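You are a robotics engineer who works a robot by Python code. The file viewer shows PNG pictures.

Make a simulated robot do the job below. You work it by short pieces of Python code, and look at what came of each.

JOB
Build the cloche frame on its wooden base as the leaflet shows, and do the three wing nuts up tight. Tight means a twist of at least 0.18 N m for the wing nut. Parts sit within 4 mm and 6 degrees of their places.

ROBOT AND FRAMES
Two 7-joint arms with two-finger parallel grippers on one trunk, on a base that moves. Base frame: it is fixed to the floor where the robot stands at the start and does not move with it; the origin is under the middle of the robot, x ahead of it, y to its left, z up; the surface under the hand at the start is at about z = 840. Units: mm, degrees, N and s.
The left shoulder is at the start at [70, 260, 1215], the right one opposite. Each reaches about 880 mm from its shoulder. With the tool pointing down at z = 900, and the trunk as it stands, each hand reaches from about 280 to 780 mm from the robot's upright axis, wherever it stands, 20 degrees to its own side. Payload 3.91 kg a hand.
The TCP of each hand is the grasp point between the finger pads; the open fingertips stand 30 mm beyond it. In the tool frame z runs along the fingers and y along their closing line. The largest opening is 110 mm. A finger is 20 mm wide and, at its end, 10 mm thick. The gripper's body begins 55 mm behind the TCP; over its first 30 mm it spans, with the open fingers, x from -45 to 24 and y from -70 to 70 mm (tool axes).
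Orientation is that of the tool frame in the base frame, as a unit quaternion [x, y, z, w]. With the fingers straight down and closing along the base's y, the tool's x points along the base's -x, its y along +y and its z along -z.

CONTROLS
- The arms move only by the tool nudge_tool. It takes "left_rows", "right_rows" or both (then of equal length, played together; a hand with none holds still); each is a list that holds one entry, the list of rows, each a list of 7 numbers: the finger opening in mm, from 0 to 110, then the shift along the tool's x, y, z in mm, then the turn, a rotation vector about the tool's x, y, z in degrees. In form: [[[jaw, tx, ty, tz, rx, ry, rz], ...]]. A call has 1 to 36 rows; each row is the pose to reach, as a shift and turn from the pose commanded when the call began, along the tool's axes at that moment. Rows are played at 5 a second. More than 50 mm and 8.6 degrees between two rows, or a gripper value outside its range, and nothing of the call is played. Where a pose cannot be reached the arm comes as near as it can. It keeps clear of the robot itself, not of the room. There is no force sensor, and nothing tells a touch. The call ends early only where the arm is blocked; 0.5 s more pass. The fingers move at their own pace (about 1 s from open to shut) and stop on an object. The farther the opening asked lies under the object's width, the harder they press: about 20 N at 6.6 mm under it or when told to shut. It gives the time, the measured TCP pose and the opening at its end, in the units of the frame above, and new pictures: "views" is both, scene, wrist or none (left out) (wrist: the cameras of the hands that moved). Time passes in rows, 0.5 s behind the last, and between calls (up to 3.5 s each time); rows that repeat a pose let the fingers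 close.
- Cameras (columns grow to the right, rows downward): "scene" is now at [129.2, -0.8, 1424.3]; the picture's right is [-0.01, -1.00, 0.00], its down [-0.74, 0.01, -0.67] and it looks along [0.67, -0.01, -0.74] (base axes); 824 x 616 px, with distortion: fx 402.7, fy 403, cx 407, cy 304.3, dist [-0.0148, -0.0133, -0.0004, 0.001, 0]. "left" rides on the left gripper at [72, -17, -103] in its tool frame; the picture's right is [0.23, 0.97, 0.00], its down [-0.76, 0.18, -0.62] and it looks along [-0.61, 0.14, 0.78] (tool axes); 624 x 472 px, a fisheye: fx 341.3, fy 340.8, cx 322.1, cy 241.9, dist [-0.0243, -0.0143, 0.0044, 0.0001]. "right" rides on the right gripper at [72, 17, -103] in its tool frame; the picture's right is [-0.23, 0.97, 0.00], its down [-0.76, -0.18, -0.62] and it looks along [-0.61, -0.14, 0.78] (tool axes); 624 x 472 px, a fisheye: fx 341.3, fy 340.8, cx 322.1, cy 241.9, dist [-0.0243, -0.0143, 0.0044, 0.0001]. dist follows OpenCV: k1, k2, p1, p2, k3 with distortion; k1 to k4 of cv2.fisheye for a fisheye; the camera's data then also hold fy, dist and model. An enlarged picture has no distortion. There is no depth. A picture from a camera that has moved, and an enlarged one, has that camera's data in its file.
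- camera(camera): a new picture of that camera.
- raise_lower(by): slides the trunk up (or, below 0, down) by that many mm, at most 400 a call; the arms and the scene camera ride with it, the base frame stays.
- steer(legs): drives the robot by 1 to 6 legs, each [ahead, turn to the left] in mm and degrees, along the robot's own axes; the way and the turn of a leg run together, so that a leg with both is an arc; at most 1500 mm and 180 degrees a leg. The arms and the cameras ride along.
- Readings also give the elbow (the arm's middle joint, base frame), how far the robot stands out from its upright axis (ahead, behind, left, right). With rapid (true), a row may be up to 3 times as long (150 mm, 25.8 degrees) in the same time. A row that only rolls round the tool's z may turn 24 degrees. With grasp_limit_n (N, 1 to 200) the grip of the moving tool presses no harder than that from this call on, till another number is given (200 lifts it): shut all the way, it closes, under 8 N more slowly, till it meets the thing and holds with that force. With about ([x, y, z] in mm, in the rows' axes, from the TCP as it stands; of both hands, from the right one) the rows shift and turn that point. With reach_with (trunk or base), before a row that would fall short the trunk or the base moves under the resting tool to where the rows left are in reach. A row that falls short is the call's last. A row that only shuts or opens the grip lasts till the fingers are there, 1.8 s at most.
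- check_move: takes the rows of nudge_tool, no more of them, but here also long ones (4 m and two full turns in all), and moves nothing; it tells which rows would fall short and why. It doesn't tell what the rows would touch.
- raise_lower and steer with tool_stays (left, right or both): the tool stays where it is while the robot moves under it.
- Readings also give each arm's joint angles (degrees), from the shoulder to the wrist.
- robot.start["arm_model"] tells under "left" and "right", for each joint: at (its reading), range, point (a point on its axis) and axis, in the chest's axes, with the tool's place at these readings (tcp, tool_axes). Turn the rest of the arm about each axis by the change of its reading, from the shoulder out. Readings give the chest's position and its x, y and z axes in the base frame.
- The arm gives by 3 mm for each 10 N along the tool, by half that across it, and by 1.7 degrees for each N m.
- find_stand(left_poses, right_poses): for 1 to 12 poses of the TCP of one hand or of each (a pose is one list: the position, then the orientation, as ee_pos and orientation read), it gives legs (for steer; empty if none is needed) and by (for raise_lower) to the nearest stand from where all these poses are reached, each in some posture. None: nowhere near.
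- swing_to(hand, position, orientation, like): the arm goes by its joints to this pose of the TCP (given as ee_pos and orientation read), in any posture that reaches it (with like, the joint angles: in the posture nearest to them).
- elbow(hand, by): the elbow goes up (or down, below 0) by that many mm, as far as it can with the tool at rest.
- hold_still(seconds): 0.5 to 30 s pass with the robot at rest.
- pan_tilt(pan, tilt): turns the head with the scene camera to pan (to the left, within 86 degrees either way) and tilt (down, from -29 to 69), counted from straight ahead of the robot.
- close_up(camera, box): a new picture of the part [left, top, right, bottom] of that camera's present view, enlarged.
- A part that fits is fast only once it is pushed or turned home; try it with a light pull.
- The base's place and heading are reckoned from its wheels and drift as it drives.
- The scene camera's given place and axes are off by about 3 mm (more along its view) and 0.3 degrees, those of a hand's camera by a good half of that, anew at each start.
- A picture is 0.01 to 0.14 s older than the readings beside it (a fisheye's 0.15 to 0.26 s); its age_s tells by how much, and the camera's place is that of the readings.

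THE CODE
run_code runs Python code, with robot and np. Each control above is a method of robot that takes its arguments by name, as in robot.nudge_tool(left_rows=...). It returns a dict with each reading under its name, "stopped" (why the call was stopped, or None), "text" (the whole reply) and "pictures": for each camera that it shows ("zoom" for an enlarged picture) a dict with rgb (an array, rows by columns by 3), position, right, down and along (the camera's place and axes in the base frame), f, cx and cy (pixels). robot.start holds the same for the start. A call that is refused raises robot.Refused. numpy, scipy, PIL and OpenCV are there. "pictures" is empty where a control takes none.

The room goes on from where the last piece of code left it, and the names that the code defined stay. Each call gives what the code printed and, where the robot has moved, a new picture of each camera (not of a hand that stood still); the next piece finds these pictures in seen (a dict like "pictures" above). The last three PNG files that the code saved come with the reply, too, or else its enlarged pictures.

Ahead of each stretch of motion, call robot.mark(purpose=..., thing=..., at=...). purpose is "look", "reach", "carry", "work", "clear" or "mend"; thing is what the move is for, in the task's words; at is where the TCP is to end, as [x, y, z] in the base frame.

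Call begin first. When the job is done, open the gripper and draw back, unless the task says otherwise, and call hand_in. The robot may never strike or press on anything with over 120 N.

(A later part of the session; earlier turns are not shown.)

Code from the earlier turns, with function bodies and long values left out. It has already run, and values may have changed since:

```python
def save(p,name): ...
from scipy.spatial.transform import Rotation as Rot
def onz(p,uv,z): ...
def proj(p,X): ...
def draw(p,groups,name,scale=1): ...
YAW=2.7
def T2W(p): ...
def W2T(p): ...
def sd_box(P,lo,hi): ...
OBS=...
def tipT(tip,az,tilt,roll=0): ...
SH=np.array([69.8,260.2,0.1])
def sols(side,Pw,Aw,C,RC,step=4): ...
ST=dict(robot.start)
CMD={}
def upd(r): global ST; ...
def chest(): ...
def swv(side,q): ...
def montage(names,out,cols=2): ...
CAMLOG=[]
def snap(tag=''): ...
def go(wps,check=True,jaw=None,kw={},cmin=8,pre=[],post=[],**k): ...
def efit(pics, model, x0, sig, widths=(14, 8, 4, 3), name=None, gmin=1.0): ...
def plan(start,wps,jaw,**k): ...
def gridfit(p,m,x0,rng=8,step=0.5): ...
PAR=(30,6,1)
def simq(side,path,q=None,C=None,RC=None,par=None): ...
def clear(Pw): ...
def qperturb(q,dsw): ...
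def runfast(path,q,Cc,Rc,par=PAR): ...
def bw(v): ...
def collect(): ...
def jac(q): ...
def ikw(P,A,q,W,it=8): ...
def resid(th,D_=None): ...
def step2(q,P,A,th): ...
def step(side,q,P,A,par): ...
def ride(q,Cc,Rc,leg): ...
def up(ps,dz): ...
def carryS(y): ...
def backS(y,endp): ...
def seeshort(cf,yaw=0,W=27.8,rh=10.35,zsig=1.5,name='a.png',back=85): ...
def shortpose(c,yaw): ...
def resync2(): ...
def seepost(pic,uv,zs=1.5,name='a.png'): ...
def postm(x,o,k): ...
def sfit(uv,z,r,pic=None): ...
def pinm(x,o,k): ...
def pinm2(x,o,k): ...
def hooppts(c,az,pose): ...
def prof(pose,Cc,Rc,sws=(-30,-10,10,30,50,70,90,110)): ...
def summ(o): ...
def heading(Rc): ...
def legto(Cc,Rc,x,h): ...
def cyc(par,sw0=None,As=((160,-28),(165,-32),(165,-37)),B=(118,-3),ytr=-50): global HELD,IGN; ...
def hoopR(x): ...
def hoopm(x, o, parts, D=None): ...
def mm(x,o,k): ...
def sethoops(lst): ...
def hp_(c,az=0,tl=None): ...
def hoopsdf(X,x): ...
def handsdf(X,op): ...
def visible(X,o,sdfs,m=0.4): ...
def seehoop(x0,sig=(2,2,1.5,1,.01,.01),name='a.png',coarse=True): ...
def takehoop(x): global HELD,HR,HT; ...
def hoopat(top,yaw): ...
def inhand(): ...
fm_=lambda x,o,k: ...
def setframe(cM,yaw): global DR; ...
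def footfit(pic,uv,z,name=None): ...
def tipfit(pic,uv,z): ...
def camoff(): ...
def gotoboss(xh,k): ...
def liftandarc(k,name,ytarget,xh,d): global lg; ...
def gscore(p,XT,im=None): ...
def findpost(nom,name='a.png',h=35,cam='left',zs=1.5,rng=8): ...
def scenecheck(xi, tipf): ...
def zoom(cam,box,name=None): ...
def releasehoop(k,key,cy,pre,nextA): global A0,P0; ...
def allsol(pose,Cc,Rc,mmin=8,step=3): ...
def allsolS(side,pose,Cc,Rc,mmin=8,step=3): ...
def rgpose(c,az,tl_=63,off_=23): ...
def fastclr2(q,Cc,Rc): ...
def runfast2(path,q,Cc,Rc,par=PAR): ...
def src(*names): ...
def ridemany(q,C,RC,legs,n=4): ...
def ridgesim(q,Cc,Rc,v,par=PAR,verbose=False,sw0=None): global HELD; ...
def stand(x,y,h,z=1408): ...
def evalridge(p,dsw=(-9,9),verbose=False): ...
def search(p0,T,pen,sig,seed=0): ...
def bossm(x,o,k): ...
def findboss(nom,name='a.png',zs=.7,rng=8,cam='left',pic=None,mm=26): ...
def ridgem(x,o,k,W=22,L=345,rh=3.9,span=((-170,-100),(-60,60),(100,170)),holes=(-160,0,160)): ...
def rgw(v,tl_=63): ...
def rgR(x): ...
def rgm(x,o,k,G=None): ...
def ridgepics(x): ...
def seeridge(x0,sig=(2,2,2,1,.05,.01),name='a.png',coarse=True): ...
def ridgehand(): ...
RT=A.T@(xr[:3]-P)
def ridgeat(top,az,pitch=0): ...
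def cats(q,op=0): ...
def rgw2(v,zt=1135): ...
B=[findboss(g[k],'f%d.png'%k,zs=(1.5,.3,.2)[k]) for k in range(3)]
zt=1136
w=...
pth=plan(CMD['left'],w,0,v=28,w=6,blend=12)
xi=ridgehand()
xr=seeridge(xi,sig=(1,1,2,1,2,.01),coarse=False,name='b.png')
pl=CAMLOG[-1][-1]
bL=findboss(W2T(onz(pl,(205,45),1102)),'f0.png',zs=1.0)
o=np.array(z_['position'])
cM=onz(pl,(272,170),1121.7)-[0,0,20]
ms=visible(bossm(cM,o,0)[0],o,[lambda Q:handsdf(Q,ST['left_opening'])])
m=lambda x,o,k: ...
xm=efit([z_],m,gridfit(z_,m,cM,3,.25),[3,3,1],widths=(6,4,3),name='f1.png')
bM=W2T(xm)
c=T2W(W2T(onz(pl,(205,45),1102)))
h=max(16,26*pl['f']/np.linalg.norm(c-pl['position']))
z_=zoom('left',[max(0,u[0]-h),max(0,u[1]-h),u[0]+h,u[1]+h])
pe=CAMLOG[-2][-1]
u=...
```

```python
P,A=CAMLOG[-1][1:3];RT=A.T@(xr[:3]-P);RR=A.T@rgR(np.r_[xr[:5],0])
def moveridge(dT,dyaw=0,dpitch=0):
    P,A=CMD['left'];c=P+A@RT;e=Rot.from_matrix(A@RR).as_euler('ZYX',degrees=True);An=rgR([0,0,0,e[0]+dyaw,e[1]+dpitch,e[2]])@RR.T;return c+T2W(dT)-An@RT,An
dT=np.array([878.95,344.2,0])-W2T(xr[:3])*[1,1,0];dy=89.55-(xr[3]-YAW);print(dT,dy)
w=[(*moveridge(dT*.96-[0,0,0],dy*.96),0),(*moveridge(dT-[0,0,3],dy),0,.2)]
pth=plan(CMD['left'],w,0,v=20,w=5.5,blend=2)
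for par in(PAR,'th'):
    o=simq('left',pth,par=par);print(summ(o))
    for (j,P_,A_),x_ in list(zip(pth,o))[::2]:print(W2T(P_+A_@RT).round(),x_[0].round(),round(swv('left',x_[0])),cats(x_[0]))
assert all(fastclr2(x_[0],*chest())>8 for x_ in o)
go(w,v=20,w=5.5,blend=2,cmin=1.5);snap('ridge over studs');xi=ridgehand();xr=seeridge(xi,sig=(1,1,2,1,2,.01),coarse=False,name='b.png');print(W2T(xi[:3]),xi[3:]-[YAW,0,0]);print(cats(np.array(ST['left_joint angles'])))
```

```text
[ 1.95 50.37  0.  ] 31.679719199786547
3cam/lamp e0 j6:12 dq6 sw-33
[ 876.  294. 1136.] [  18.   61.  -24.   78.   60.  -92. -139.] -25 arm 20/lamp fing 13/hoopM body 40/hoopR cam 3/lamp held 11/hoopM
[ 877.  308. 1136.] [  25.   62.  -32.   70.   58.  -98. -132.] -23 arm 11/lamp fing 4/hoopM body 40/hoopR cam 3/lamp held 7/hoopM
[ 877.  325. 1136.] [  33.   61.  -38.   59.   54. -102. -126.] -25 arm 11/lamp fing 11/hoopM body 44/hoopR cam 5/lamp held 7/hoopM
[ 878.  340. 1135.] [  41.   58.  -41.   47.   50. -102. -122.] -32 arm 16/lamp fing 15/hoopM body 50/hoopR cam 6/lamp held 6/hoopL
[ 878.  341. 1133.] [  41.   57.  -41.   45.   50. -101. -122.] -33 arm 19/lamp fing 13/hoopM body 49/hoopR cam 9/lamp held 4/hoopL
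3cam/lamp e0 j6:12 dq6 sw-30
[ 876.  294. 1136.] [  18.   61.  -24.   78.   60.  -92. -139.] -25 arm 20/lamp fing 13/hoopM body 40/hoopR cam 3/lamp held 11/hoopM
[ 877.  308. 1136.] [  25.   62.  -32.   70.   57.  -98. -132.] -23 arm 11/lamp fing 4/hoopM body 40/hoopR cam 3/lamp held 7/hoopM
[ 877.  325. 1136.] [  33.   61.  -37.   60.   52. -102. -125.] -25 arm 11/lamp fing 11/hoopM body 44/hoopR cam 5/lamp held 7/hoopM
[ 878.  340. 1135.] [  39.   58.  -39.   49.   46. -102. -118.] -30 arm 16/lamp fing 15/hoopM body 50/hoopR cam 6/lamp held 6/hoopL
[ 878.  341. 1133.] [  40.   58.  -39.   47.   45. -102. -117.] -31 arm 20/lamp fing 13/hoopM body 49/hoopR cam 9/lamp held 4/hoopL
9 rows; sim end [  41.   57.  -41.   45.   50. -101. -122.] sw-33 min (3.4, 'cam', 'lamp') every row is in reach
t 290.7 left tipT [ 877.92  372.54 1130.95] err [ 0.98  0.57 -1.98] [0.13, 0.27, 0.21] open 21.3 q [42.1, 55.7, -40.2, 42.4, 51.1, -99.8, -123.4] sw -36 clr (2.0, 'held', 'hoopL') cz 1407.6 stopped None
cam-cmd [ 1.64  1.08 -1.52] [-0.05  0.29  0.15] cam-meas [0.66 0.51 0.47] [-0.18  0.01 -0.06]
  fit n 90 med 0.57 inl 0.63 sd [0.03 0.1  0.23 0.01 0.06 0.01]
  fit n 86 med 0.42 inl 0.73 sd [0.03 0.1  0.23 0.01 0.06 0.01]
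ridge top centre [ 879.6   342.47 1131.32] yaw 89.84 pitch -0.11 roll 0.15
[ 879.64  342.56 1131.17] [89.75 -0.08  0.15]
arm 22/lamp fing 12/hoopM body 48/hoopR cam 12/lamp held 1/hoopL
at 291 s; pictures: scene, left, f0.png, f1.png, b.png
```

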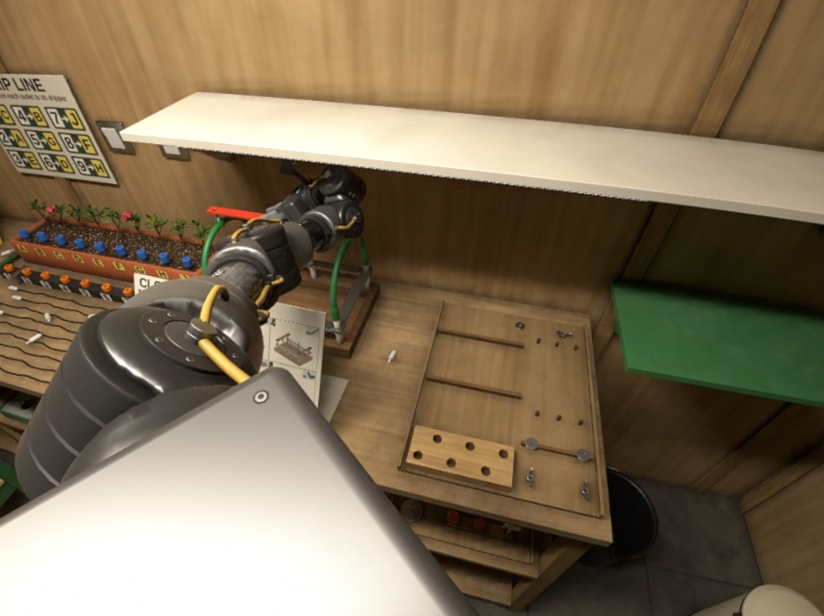

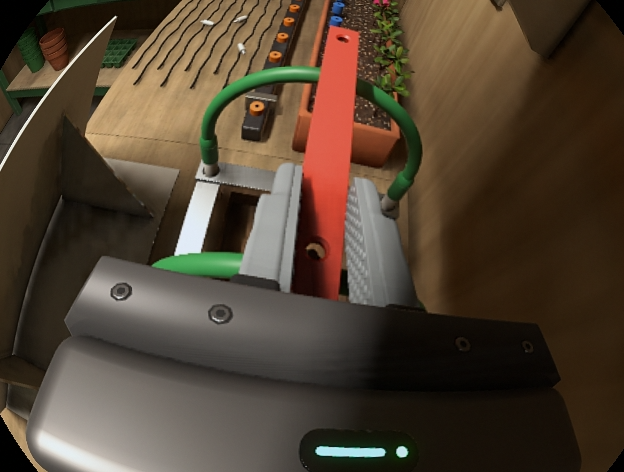

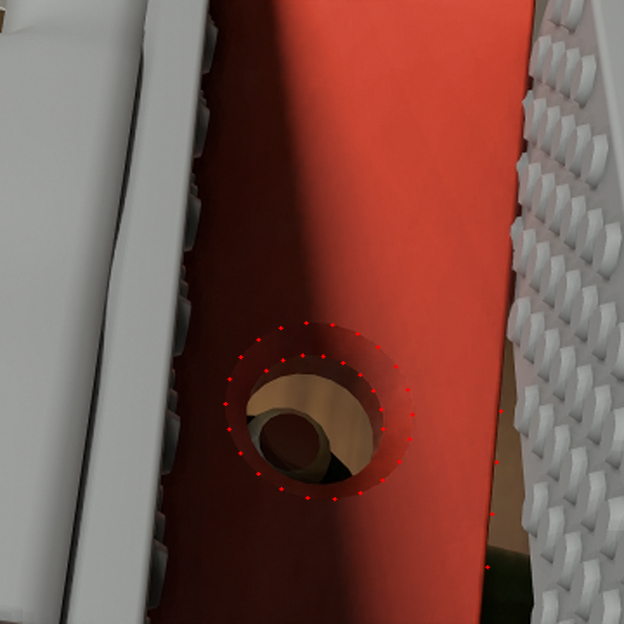

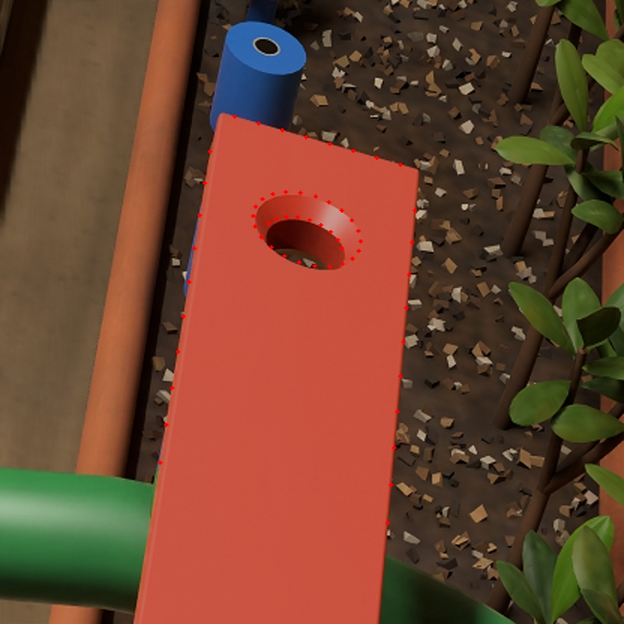

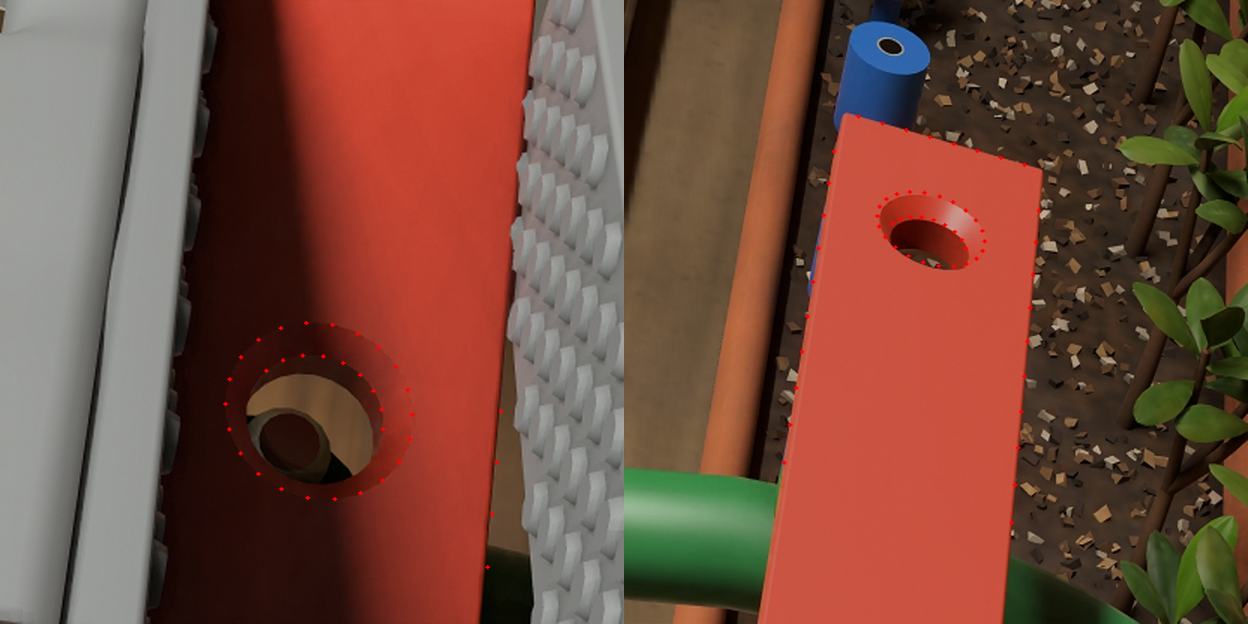

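```python
pl=CAMLOG[-1][-1];zs=ridgepics(xi);R_=rgR(xr)
for z in(1120.5,1121.3,1122):print('M stud - hole',W2T(onz(zs[0],(289,443),z)-xr[:3]))
za=zoom('left',[185,55,325,195]);zb=zoom('left',[330,70,480,220]);o=np.array(pl['position']);prt=[('near','nfoot'),('far','ffoot')]
x=np.r_[T2W([880.2,501,1101.3]),YAW-0.5,0,0]
def ridgesdf(Q):return sd_box((Q-xr[:3])@R_,[-175,-12,-6],[175,12,0])
x=gridfit(za,lambda x,o,k:hoopm(x,o,prt[0]),x,5,.33)
for wd in((10,6,4),(4,3)):
    ms=[visible(hoopm(x,o,pp)[0],o,[lambda Q:hoopsdf(Q,x),lambda Q:handsdf(Q,ST['left_opening']),ridgesdf]) for pp in prt]
    x=efit([za,zb],lambda x,o,k:tuple(v[ms[k]] for v in hoopm(x,o,prt[k])),x,(3,3,1,1,.7,.2),widths=wd,name='f%d.png')
montage(['f0.png','f1.png'],'a.png');print('hoop L',W2T(x[:3]),x[3:]-[YAW,0,0]);hL=xr[:3]+160*R_[:,0];print('L stud - hole',W2T(x[:3]+20*hoopR(x)[:,2]-hL))
z_=zoom('scene',[195,195,255,240]);draw(z_,[bossm(x[:3],np.array(z_['position']),0)[0],rgm(xr,np.array(z_['position']),1)[0]],'b.png')
```

```text
M stud - hole [ -0.18   2.04 -10.82]
M stud - hole [ -0.28   1.71 -10.02]
M stud - hole [-0.37  1.42 -9.32]
  fit n 119 med 0.60 inl 0.79 sd [0.15 0.19 0.1  0.04 0.07 0.06]
  fit n 120 med 0.55 inl 0.82 sd [0.15 0.19 0.1  0.04 0.07 0.07]
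hoop L [ 880.05  501.41 1102.27] [-0.31  0.86 -0.16]
L stud - hole [-0.06 -1.36 -9.36]
at 291 s; pictures: f1.png, a.png, b.png
```

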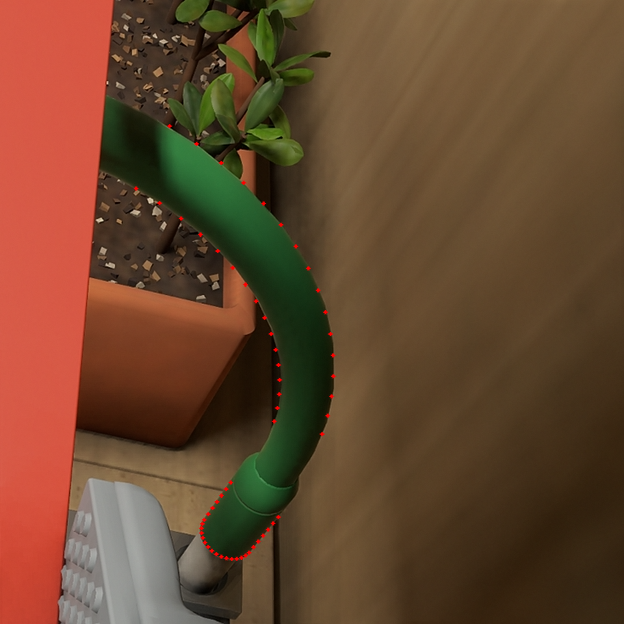

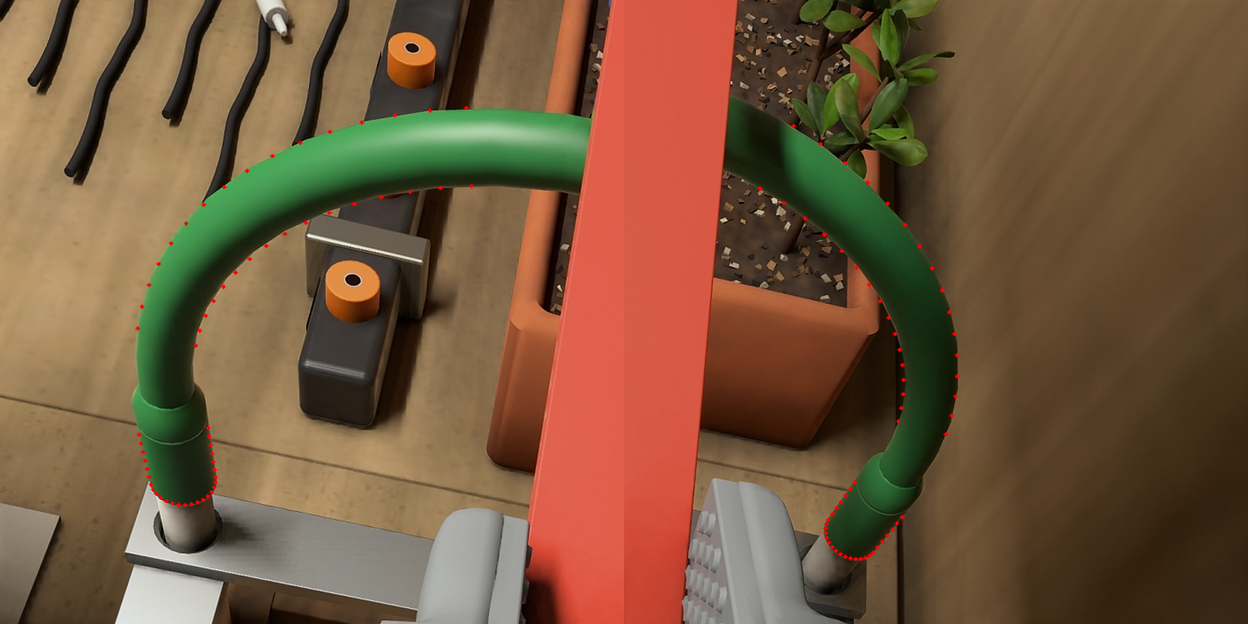

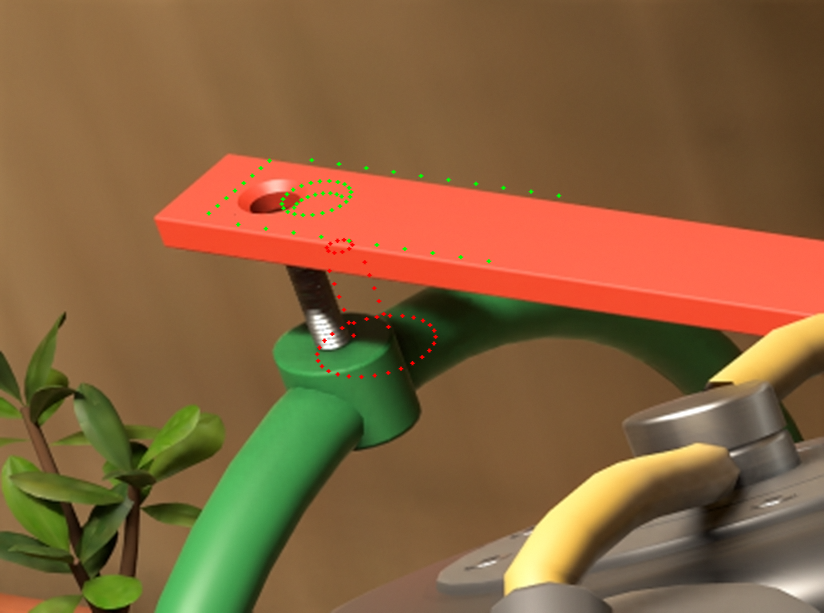

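```python
go([(*moveridge([-0.3,0.3,-3],-0.05),0),(*moveridge([-0.3,0.3,-11],-0.05),0,.7)],v=4,blend=1,cmin=-50);snap('ridge entered');xi=ridgehand();xr=seeridge(xi,sig=(1,1,2,1,2,.01),coarse=False,name='b.png');print(W2T(xi[:3]),xi[3:]-[YAW,0,0])
z_=zoom('scene',[195,195,255,240]);save(z_,'a.png')
```

```text
6 rows; sim end [  41.   55.  -40.   41.   53.  -98. -125.] sw-38 min (0.0, 'held', 'hoopL') every row is in reach
t 292.2 left tipT [ 879.52  373.85 1118.42] err [ 2.84  1.6  -3.48] [0.06, 0.2, 0.21] open 21.3 q [41.5, 54.4, -38.5, 40.7, 50.2, -97.7, -122.3] sw -38 clr (0.0, 'held', 'hoopL') cz 1407.6 stopped None
cam-cmd [ 1.91  0.95 -1.97] [0.01 0.33 0.05] cam-meas [-0.93 -0.65  1.51] [-0.06  0.13 -0.17]
  fit n 93 med 0.39 inl 0.73 sd [0.03 0.1  0.23 0.01 0.06 0.01]
  fit n 82 med 0.32 inl 0.85 sd [0.03 0.1  0.23 0.01 0.06 0.01]
ridge top centre [ 879.53  342.61 1119.95] yaw 89.67 pitch -0.16 roll 0.20
[ 879.59  342.73 1119.7 ] [89.59 -0.13  0.2 ]
at 292 s; pictures: scene, left, f1.png, b.png, a.png
```

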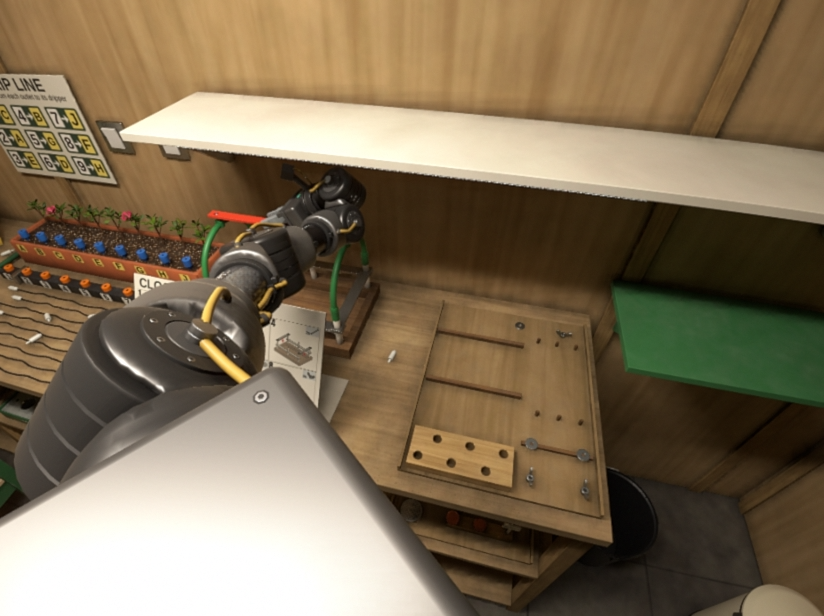

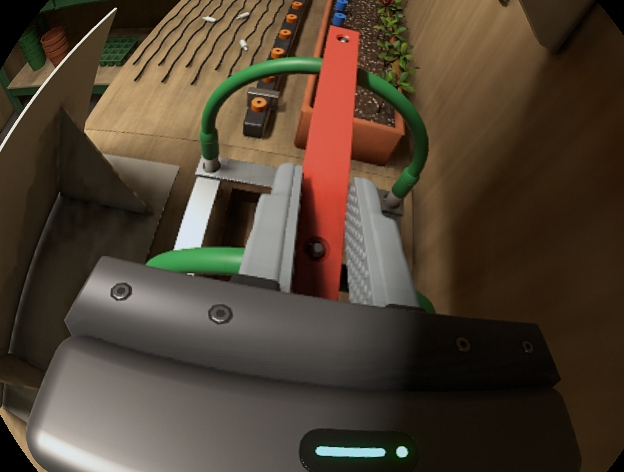

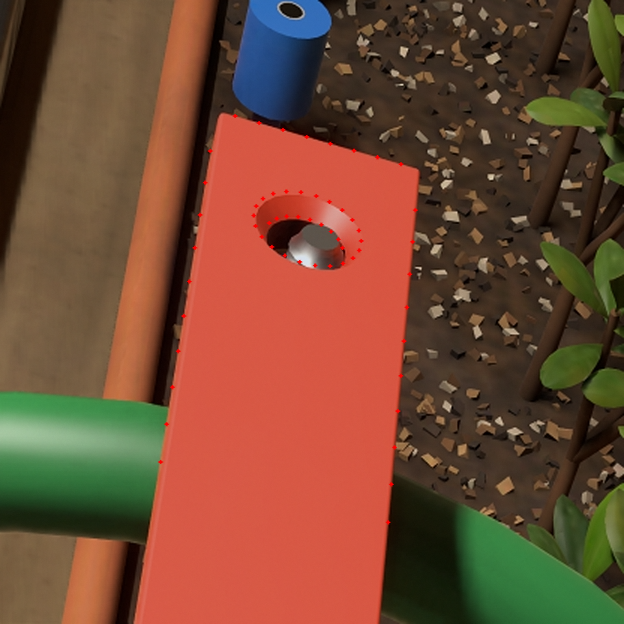

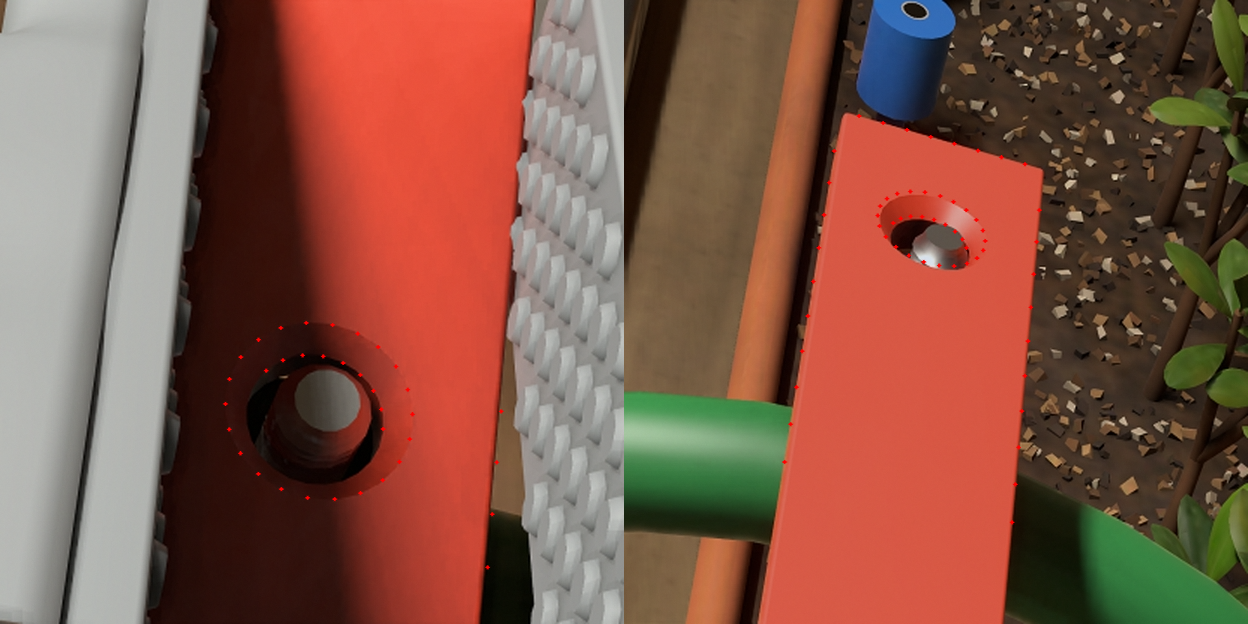

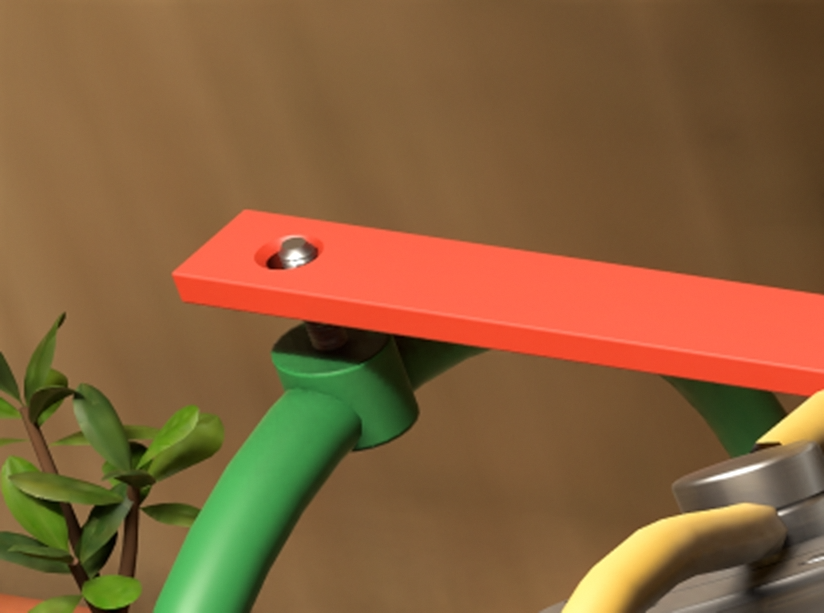

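```python
robot.mark(purpose='work',thing='red ridge',at=moveridge([0,0,-13.5])[0].round().tolist())
go([(*moveridge([0,0,-9]),0),(*moveridge([0,0,-13.5]),0,.5)],v=5,blend=1,cmin=-50);snap('ridge seated');xi=ridgehand();xr=seeridge(xi,sig=(1,1,2,1,2,.01),coarse=False,name='b.png');print(W2T(xi[:3]),xi[3:]-[YAW,0,0])
z_=zoom('scene',[195,195,255,240]);save(z_,'a.png')
```

```text
6 rows; sim end [  41.   53.  -38.   39.   52.  -96. -123.] sw-41 min (0.0, 'held', 'hoopL') every row is in reach
t 293.4 left tipT [ 877.97  374.42 1106.9 ] err [ 1.26  2.18 -1.48] [0.02, 0.24, 0.14] open 21.3 q [40.7, 53.1, -36.8, 39.2, 49.3, -95.8, -121.2] sw -40 clr (0.0, 'held', 'hoopL') cz 1407.6 stopped None
cam-cmd [ 0.74 -0.05 -1.04] [-0.2   0.11  0.29] cam-meas [-0.52 -2.22  0.45] [-0.22 -0.13  0.15]
  fit n 91 med 0.51 inl 0.65 sd [0.03 0.1  0.24 0.01 0.06 0.01]
  fit n 81 med 0.43 inl 0.77 sd [0.03 0.11 0.24 0.01 0.06 0.01]
ridge top centre [ 878.4   341.46 1107.64] yaw 89.90 pitch 0.11 roll -0.02
[ 878.49  341.69 1107.16] [89.84  0.09 -0.02]
at 293 s; pictures: scene, left, f1.png, b.png, a.png
```

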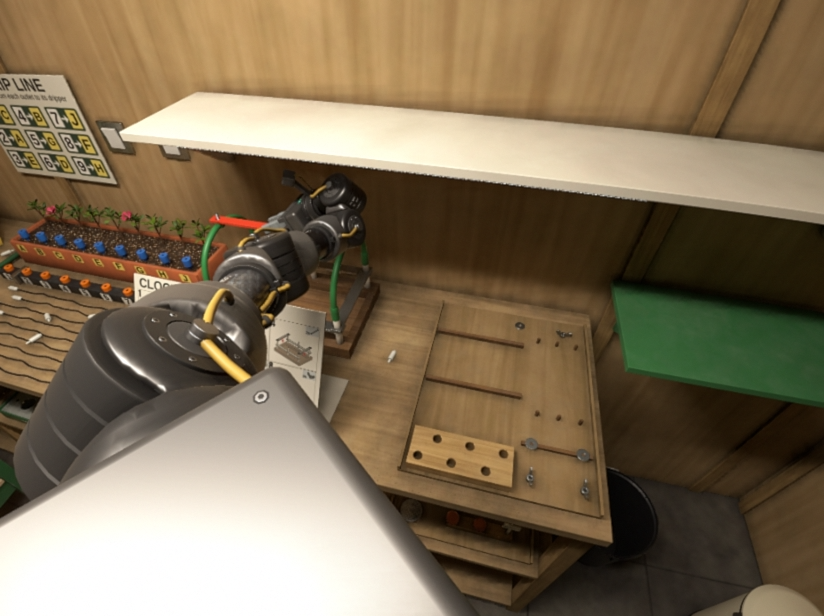

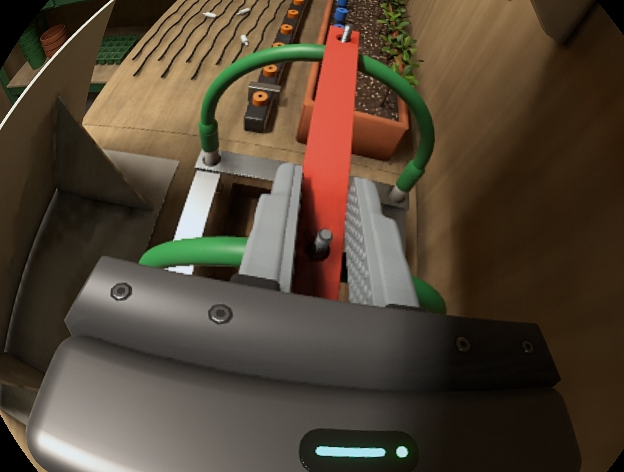

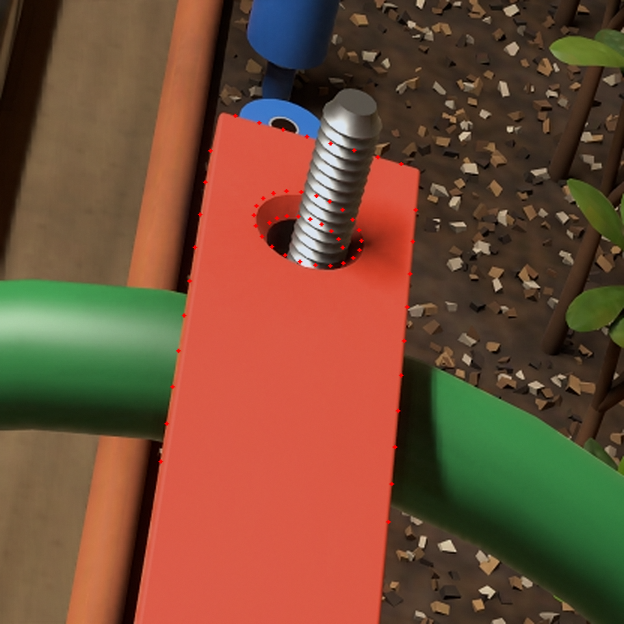

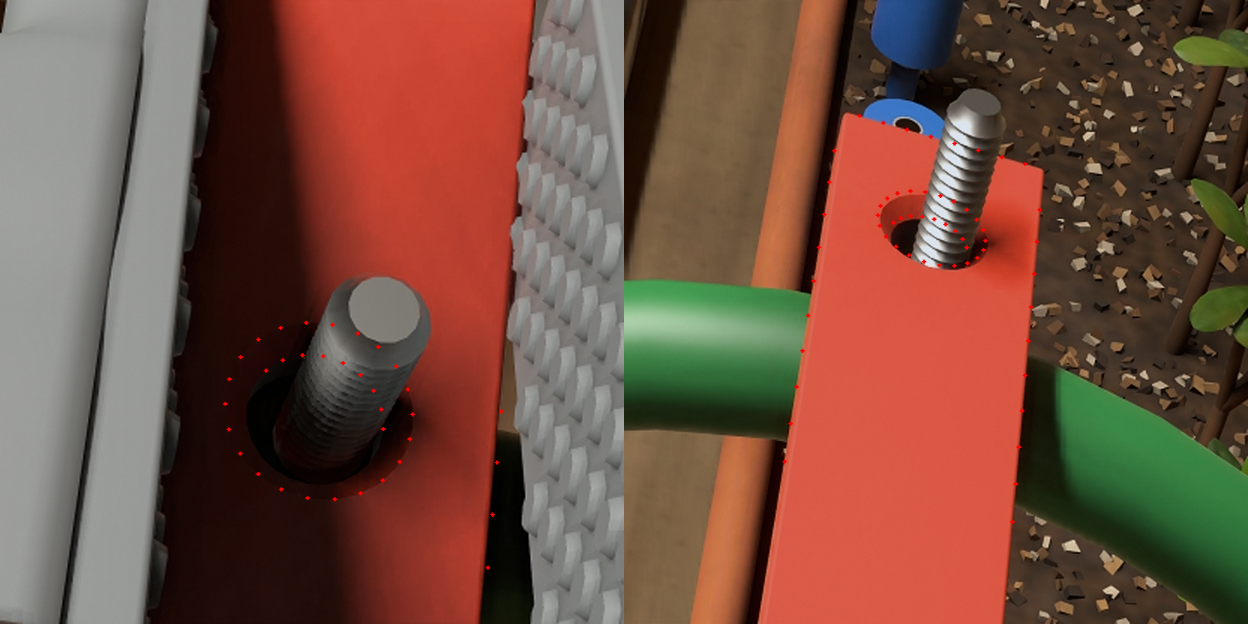

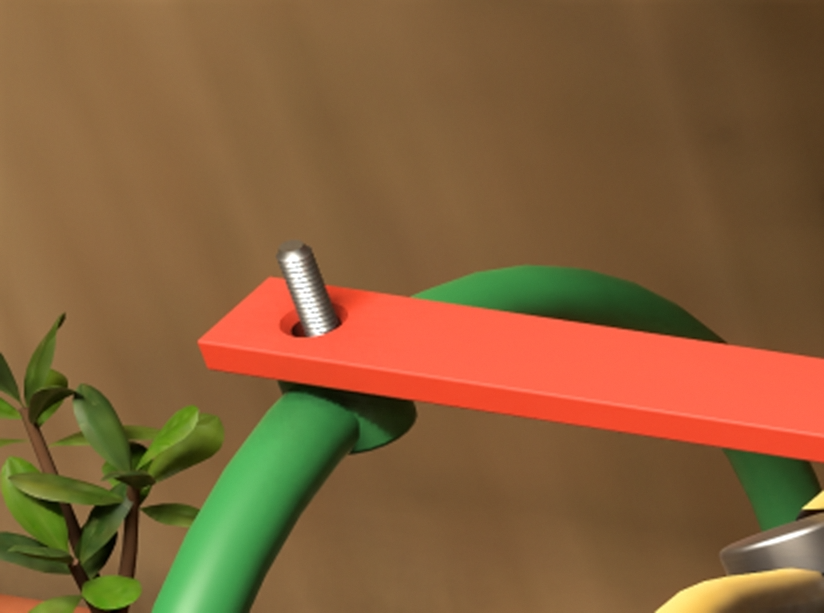

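```python
HELD=None
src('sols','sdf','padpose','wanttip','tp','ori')
S_=robot.camera(camera='scene')['pictures']['scene']
za=zoom('scene',[505,420,615,505]);zb=zoom('scene',[500,305,590,355]);save(za,'a.png');save(zb,'b.png')
```

```text
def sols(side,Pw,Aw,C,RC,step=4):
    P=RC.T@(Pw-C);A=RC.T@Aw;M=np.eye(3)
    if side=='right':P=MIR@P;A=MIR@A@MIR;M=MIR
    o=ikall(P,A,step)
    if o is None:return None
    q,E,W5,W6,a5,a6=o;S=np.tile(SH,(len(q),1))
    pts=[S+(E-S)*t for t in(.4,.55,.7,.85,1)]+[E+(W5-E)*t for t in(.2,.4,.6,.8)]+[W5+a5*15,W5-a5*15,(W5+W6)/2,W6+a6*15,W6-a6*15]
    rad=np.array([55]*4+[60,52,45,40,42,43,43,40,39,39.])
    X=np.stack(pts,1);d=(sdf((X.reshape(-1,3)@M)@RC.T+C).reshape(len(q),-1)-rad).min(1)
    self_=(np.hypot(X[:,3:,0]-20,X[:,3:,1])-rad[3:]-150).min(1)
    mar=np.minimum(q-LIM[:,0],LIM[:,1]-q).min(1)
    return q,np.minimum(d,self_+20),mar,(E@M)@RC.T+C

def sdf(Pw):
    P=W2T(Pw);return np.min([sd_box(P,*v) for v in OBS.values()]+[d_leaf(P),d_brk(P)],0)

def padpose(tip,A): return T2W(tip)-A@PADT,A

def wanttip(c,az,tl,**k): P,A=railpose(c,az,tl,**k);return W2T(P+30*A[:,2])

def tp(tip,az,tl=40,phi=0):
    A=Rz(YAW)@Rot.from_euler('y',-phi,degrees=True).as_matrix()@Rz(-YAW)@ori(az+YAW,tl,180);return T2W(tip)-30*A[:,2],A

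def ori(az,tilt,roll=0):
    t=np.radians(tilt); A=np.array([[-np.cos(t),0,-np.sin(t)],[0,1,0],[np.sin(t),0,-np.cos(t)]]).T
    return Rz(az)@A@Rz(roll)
at 293 s; pictures: a.png, b.png
```

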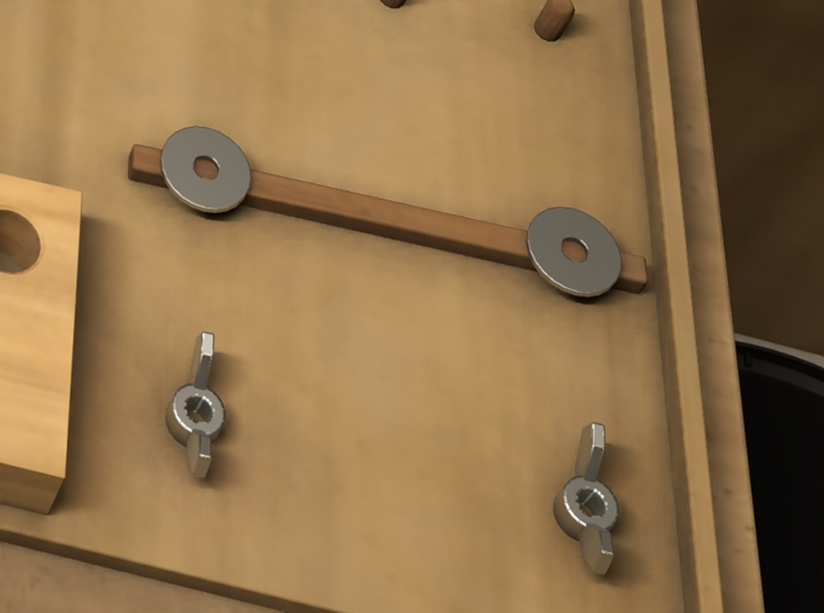

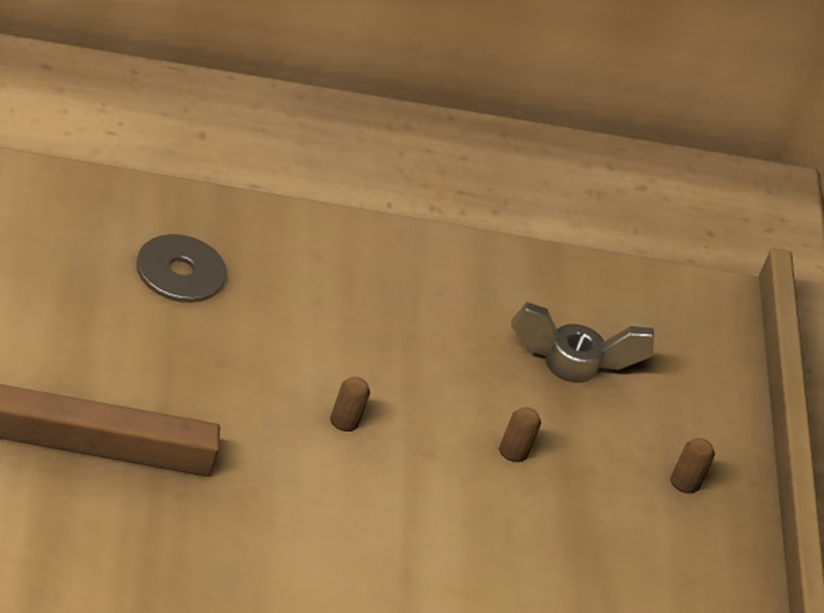

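```python
so=np.array([3,6,0.])
WS=[W2T(onz(za,(205.5,168),860))-so,W2T(onz(za,(574,250),860))-so,W2T(onz(zb,(182,266),852))-so]
NS=[W2T(onz(za,(198,408),859))-so,W2T(onz(za,(590,501),859))-so,W2T(onz(zb,(579,343),859))-so]
print(WS,NS);print('washer dia',np.linalg.norm(onz(za,(161,160),860)-onz(za,(250,177),860)))
STUD={'R':np.array([877,182,1121.6]),'M':np.array([878.4,342,1121.6]),'L':np.array([879.6,500,1121.6])}
C,RC=chest()
def best(pose,Cc,Rc):
    o=sols('left',*pose,Cc,Rc,3)
    if o is None:return '   .    '
    q,d,mar,E=o;ok=(q[:,0]>-20)&(q[:,1]<85)&(q[:,2]<20)&(q[:,3]>15)
    if not ok.any():return '   x    '
    s=np.where(ok,np.minimum(d-10,1.5*(mar-3)),-99);k=s.argmax();return '%3d/%2d%s '%(d[k],mar[k],'*' if s[k]>15 else ' ')
for z in(1408,1320,1240):
    Cc=np.array([C[0],C[1],z]);print('trunk',z,'  az:   '+''.join('%5d   '%a for a in range(-90,91,15)))
    for nm,p in [('W1',WS[0]),('W2',WS[1]),('W3',WS[2]),('N1',NS[0]),('N2',NS[1]),('N3',NS[2])]+list(STUD.items()):
        print('   %3s           '%nm+' '.join(best(tipT(p+[0,0,6],a,60,180),Cc,RC) for a in range(-90,91,15)))
```

```text
[array([ 615.6 , -280.79,  860.  ]), array([ 615.41, -380.88,  860.  ]), array([ 947.55, -244.91,  852.  ])] [array([ 546.1 , -280.62,  859.  ]), array([ 545.88, -380.69,  859.  ]), array([ 937.27, -352.3 ,  859.  ])]
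washer dia 24.695121448820547
trunk 1408   az:     -90     -75     -60     -45     -30     -15       0      15      30      45      60      75      90   
    W1            49/29*   60/36*   67/42*   69/41*   81/27*  100/27*   95/17*   93/11    93/14*   91/12      .        .        .    
    W2            75/49*   75/45*   83/50*   83/44*   81/36*   90/30*   94/23*   92/14*     .        .        .        .        .    
    W3              .        .        .        .        .        .        .        .        .        .        .        .        .    
    N1            58/33*   64/39*   63/39*   95/27*  119/17*  125/16*  125/ 9   121/ 3   117/ 0   100/ 6    94/ 5      .        .    
    N2            68/47*   73/48*   86/45*   89/34*   89/23*  108/24*  114/18*  126/12      .        .        .        .        .    
    N3              .        .        .        .        .        .        .        .        .        .        .        .        .    
     R              .      15/19    18/39      x        x        x        x      75/36*   59/31*   39/17*   17/ 6      x        x    
     M              .        .        .      44/27*     x        x        x        x        x      45/36*   29/18*   18/11    20/ 9  
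     L              .        .        .        .        .        x        x        x        x        x      17/44    22/12    17/28  
trunk 1320   az:     -90     -75     -60     -45     -30     -15       0      15      30      45      60      75      90   
    W1            34/21*   52/27*   50/33*   47/24*   96/21*   91/16*   94/ 7      .        .        .        .        .        .    
    W2            47/32*   54/27*   56/33*   72/43*   66/30*   96/22*   93/13*   50/ 7   100/ 8      .        .        .        .    
    W3              .        .        x      57/32*   61/38*   75/46*   74/37*     .        .        .        .        .        .    
    N1            46/27*   51/31*   41/27*   35/12   113/15*  114/ 6   -51/ 4      .        .        .        .        .        .    
    N2            49/28*   54/27*   64/34*   72/22*  112/22*  115/12   113/ 4      .        .     113/ 1      .        .        .    
    N3              .        .        .      80/20*   81/27*   80/13*     .        .        .        .        .        .        .    
     R            17/14    18/12      x        x        x        x        x      69/19*   29/21*   31/ 9      x        x        x    
     M              .        .      17/16      x        x        x        x        x        x      12/15    27/14*   14/ 6    18/ 1  
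     L              .        .        .        .        .        x        x        x        x        x        x      21/15    20/15  
trunk 1240   az:     -90     -75     -60     -45     -30     -15       0      15      30      45      60      75      90   
    W1            17/ 5    18/13    43/24*   36/11    73/23*   72/10      .        .        .        .        .        .        .    
    W2            46/20*   42/22*   45/30*   59/35*   84/27*   90/14*   89/ 4      .        .        .        .        .        .    
    W3              .        .      28/15*   33/18*   42/24*   56/35*   77/49*   74/43*     .        .        .        .        .    
    N1            20/26    42/19*   53/15*   99/15*   28/12   -24/ 1      .        .        .        .        .        .        .    
    N2            31/25*   40/26*   66/27*   99/29*  103/16*   96/ 4      .        .        .        .        .        .        .    
    N3              .        .      80/35*   78/47*   81/50*   81/43*   50/31*     .        .        .        .        .        .    
     R            17/ 8    19/ 9      x        x        x        x        x     -13/ 7    13/ 6     8/ 1      x        x        x    
     M              .        .        x      26/ 3      x        x        x        x        x      -8/ 9    14/ 5     8/ 1      x    
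     L              .        .        .        .        .        x        x        x        x        x        x      15/23    22/15
at 293 s; pictures: none, as the robot has not moved
```

```python
def table(x,y,h,z,items,azs=range(-90,91,15),tl=60):
    Cc,Rc=stand(x,y,h,z);print('stand',(x,y,h,z),'shoulder',(Rc@SH+Cc).round());print('   az:'+''.join('%5d    '%a for a in azs))
    for nm,p in items:print('   %3s '%nm+' '.join(best(tipT(p+[0,0,6],a,tl,180),Cc,Rc) for a in azs))
ALL=[('W1',WS[0]),('W2',WS[1]),('W3',WS[2]),('N1',NS[0]),('N2',NS[1]),('N3',NS[2])]+list(STUD.items())
for s in[(153,-166,-15,1408),(153,-166,-15,1330),(153,-166,0,1408),(165,-130,-12,1350),(70,-111,-10,1408)]:table(*s,ALL)
```

```text
stand (153, -166, -15, 1408) shoulder [ 288.   67. 1408.]
   az:  -90      -75      -60      -45      -30      -15        0       15       30       45       60       75       90    
    W1  41/24*   55/33*   60/39*   65/36*   65/24*   99/20*   95/15*   93/ 9    68/ 6    84/ 5      .        .        .    
    W2  61/39*   61/39*   74/39*   78/33*   73/25*   90/15*   94/10    76/ 2      .        .        .        .        .    
    W3    .        .        .        .        .        .        .        .        .        .        .        .        .    
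    N1  52/30*   56/36*   64/33*   57/24*   39/11    32/13*   38/ 7    66/ 2      .        .        .        .        .    
    N2  56/36*   63/39*   84/37*   50/29*   27/14*   71/11    82/ 7    58/ 0      .        .        .        .        .    
    N3    .        .        .        .        .        .        .        .        .        .        .        .        .    
     R  -9/16    16/16    18/39    38/25*   59/38*   75/40*   76/35*   75/33*   59/29*   39/15*   17/ 4      x        x    
     M    .        .        .      38/27*   58/37*   73/50*   78/50*   75/46*   62/44*   45/35*   28/16*   18/ 8    19/ 6  
     L    .        .        .        .        .      60/38*   70/46*   74/51*   59/60*   43/48*   29/18*   21/12    19/17  
stand (153, -166, -15, 1330) shoulder [ 288.   67. 1330.]
   az:  -90      -75      -60      -45      -30      -15        0       15       30       45       60       75       90    
    W1  37/18*   45/27*   48/30*   43/21*   96/18*   91/15*   94/ 6      .        .        .        .        .        .    
    W2  39/26*   45/27*   49/27*   61/36*   55/19*   91/19*   94/12    92/ 6      .        .        .        .        .    
    W3    .        .      52/27*   48/25*   54/33*   62/37*   74/30*   75/13*     .        .        .        .        .    
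    N1  47/24*   49/30*   54/21*   36/ 9    44/13*   30/ 5   -89/ 2      .        .        .        .        .        .    
    N2  47/24*   44/27*   50/29*   43/18*   69/16*   71/11    88/ 4      .        .        .        .        .        .    
    N3    .        .        .      81/28*   81/26*   81/18*     .        .        .        .        .        .        .    
     R  17/21    18/ 4    18/27    37/50*   59/43*   75/35*   79/30*   64/29*   31/20*   31/ 8      x        x        x    
     M    .        .      19/19    38/24*   57/35*     x        x      73/42*   59/36*   41/27*   25/13*   13/ 5      x    
     L    .        .        .        .        .      55/43*     x        x        x      39/51*   26/30*   20/18    22/12  
stand (153, -166, 0, 1408) shoulder [ 223.   94. 1408.]
   az:  -90      -75      -60      -45      -30      -15        0       15       30       45       60       75       90    
    W1  67/37*   78/40*   85/39*   85/36*   64/29*   37/20*   87/10    92/ 5      .        .        .        .        .    
    W2  86/22*   85/26*   85/25*   85/21*   70/14*   67/ 4      .        .        .        .        .        .        .    
    W3    .        .        .        .        .        .        .        .        .        .        .        .        .    
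    N1  78/37*   84/39*   88/36*   58/33*   23/10    32/ 8    39/ 8    58/ 5      .        .        .        .        .    
    N2  86/27*   86/29*   88/27*   39/21*   21/10    10/ 2      .        .        .        .        .        .        .    
    N3    .        .        .        .        .        .        .        .        .        .        .        .        .    
     R    .      13/22    18/39    38/24*   59/44*   75/50*   78/47*   76/46*   59/35*   39/20*   21/10    18/ 8    18/ 8  
     M    .        .        .      39/23*   58/36*   74/46*   79/50*   77/53*   63/50*   45/38*   30/18*   21/11    17/19  
     L    .        .        .        .        .      58/26*   72/44*   77/48*   65/42*   47/30*   29/18*   20/14      .    
stand (165, -130, -12, 1350) shoulder [ 287.  110. 1350.]
   az:  -90      -75      -60      -45      -30      -15        0       15       30       45       60       75       90    
    W1  33/15*   44/24*   54/27*   44/24*   46/14*   91/19*   94/10    92/ 4    88/ 0      .        .        .        .    
    W2  47/23*   44/27*   50/30*   67/28*   61/18*   90/10    93/ 4      .        .        .        .        .        .    
    W3    .        .        .      51/30*   53/31*   74/25*     .        .        .        .        .        .        .    
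    N1  38/24*   55/27*   46/24*   34/16*   36/17*   28/ 9    45/ 2      .        .        .        .        .        .    
    N2  43/24*   47/27*   52/30*   40/23*   28/ 9    81/ 7    87/ 2      .        .        .        .        .        .    
    N3    .        .        .        .        .        .        .        .        .        .        .        .        .    
     R  16/15    10/ 2    18/23    38/22*   60/39*   75/33*   79/29*   52/23*   42/18*   38/ 5      x        x        x    
     M    .        .      24/20    37/27*   58/57*   73/49*   78/42*   73/38*   60/37*   41/23*   21/10    13/ 2      x    
     L    .        .        .        .      49/38*   59/51*     x      73/49*   59/46*   44/43*   27/27*   21/12    22/12  
stand (70, -111, -10, 1408) shoulder [ 184.  133. 1408.]
   az:  -90      -75      -60      -45      -30      -15        0       15       30       45       60       75       90    
    W1  85/36*   85/39*   84/39*   84/35*   87/28*   91/20*   93/13*   91/ 3      .        .        .        .        .    
    W2  83/16*   84/23*   84/23*   83/19*   85/12    88/ 2      .        .        .        .        .        .        .    
    W3    .        .        .        .        .        .        .        .        .        .        .        .        .    
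    N1  84/40*   83/42*   87/40*  103/35*   75/27*   59/18*  117/12    91/ 5      .        .        .        .        .    
    N2  84/25*   84/27*   87/25*  102/20*  101/12    82/ 3      .        .        .        .        .        .        .    
    N3    .        .        .        .        .        .        .        .        .        .        .        .        .    
     R    .        .      19/11    39/22*   60/37*   75/55*   79/53*   76/48*   59/36*   49/26*   28/16*   14/15      .    
     M    .        .        .      40/23*   59/36*   74/48*   79/50*   77/53*   63/50*   45/39*   30/18*   16/21      .    
     L    .        .        .        .        .      59/26*   72/46*   77/48*   65/42*   47/30*   29/18*   13/14      .
at 293 s; pictures: none, as the robot has not moved
```

```python
FAR=[ALL[2],ALL[5]];NEAR=[ALL[0],ALL[1],ALL[3],ALL[4]]+list(STUD.items())
for s in[(70,-111,-17),(105,-128,-16),(125,-138,-17)]:
    table(*s,1408,NEAR,azs=range(-60,76,15),tl=62)
    for z in(1270,1200):table(*s,z,FAR,azs=range(-60,31,15),tl=62)
print(OBS)
```

```text
stand (70, -111, -17, 1408) shoulder [ 213.  117. 1408.]
   az:  -60      -45      -30      -15        0       15       30       45       60       75    
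    W1  77/46*   77/42*   77/34*   77/25*   88/19*   87/12      .        .        .        .    
    W2  77/31*   76/27*   79/19*   85/10      .        .        .        .        .        .    
    N1  80/42*   94/39*   68/25*  122/18*  128/17*  120/11    74/ 2      .        .        .    
    N2  81/32*   95/26*  103/17*  116/ 9    73/ 0      .        .        .        .        .    
     R  25/39*   45/30*   66/44*   73/47*   72/47*   76/47*   60/35*   46/20*   24/11    24/13  
     M    .      46/28*   65/42*   73/46*   73/47*   74/55*   68/50*   49/36*   36/20*   26/15* 
     L    .        .        .      66/34*   73/44*   74/48*   69/51*   50/44*   35/21*   25/14* 
stand (70, -111, -17, 1270) shoulder [ 213.  117. 1270.]
   az:  -60      -45      -30      -15        0       15       30    
    W3    .        .      67/15*     .        .        .        .    
    N3    .        .        .        .        .        .        .    
stand (70, -111, -17, 1200) shoulder [ 213.  117. 1200.]
   az:  -60      -45      -30      -15        0       15       30    
    W3    .      46/28*   53/31*   67/32*   67/22*     .        .    
    N3    .        .        .        .        .        .        .    
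stand (105, -128, -16, 1408) shoulder [ 244.  103. 1408.]
   az:  -60      -45      -30      -15        0       15       30       45       60       75    
    W1  77/44*   77/43*   77/32*   69/21*   89/20*   87/14*   82/ 4      .        .        .    
    W2  77/34*   77/29*   77/21*   85/12    88/ 3      .        .        .        .        .    
    N1  82/39*   90/33*   31/18*   84/18*   94/14*  111/ 9    81/ 5      .        .        .    
    N2  82/34*   86/27*   56/18*   99/ 9    80/ 2      .        .        .        .        .    
     R  25/39*   45/30*   66/52*   73/46*   69/41*   76/41*   60/31*   45/16*   24/ 7    20/ 1  
     M    .      45/28*   65/50*   73/48*   72/48*   74/50*   68/49*   49/35*   34/20*   24/14  
     L    .        .        .      66/40*   73/44*   73/53*   69/51*   50/44*   35/21*   27/15* 
stand (105, -128, -16, 1270) shoulder [ 244.  103. 1270.]
   az:  -60      -45      -30      -15        0       15       30    
    W3    .      46/30*   56/32*   67/33*   67/23*     .        .    
    N3    .        .        .        .        .        .        .    
stand (105, -128, -16, 1200) shoulder [ 244.  103. 1200.]
   az:  -60      -45      -30      -15        0       15       30    
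    W3  34/21*   32/15*   37/24*   55/33*   67/30*   67/17*     .    
    N3    .      74/29*   74/27*   74/19*     .        .        .    
stand (125, -138, -17, 1408) shoulder [ 268.   90. 1408.]
   az:  -60      -45      -30      -15        0       15       30       45       60       75    
    W1  67/42*   71/40*   77/27*   93/18*   94/19*   83/13*   82/ 9      .        .        .    
    W2  78/37*   75/31*   72/22*   85/14*   88/ 7      .        .        .        .        .    
    N1  75/36*   74/27*   18/ 7    62/16*   72/10    95/ 5    68/ 3      .        .        .    
    N2  80/36*   62/29*   34/19*   91/10    91/ 4      .        .        .        .        .    
     R  25/39*   45/28*   66/48*   73/42*   62/37*   75/36*   59/29*   45/15*   24/ 4      x    
     M    .      45/29*   65/42*   72/51*   71/52*   74/47*   68/46*   49/34*   33/19*   21/10  
     L    .        .        .      67/41*   71/55*   72/51*   67/63*   50/44*   35/21*   27/15* 
stand (125, -138, -17, 1270) shoulder [ 268.   90. 1270.]
   az:  -60      -45      -30      -15        0       15       30    
    W3  41/23*   33/18*   46/24*   58/35*   67/31*   67/17*     .    
    N3    .      74/30*   74/27*   74/19*     .        .        .    
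stand (125, -138, -17, 1200) shoulder [ 268.   90. 1200.]
   az:  -60      -45      -30      -15        0       15       30    
    W3  22/ 9    29/15*   29/21*   48/29*   60/36*   67/26*     .    
    N3  68/35*   62/36*   74/33*   74/27*   48/15*     .        .    
{'shelf': ([798, -900, 1310], [1070, 800, 1332]), 'lamp': ([808, -355, 1303], [856, 498, 1316]), 'wall': ([1052, -2000, 0], [1200, 2000, 2500]), 'green': ([770, -900, 945], [1060, -437, 966]), 'table': ([470, -422, 700], [1060, 1500, 842]), 'planter': ([840, 610, 840], [1030, 1300, 970]), 'plants': ([870, 650, 840], [1030, 1300, 1070])}
at 293 s; pictures: none, as the robot has not moved
```

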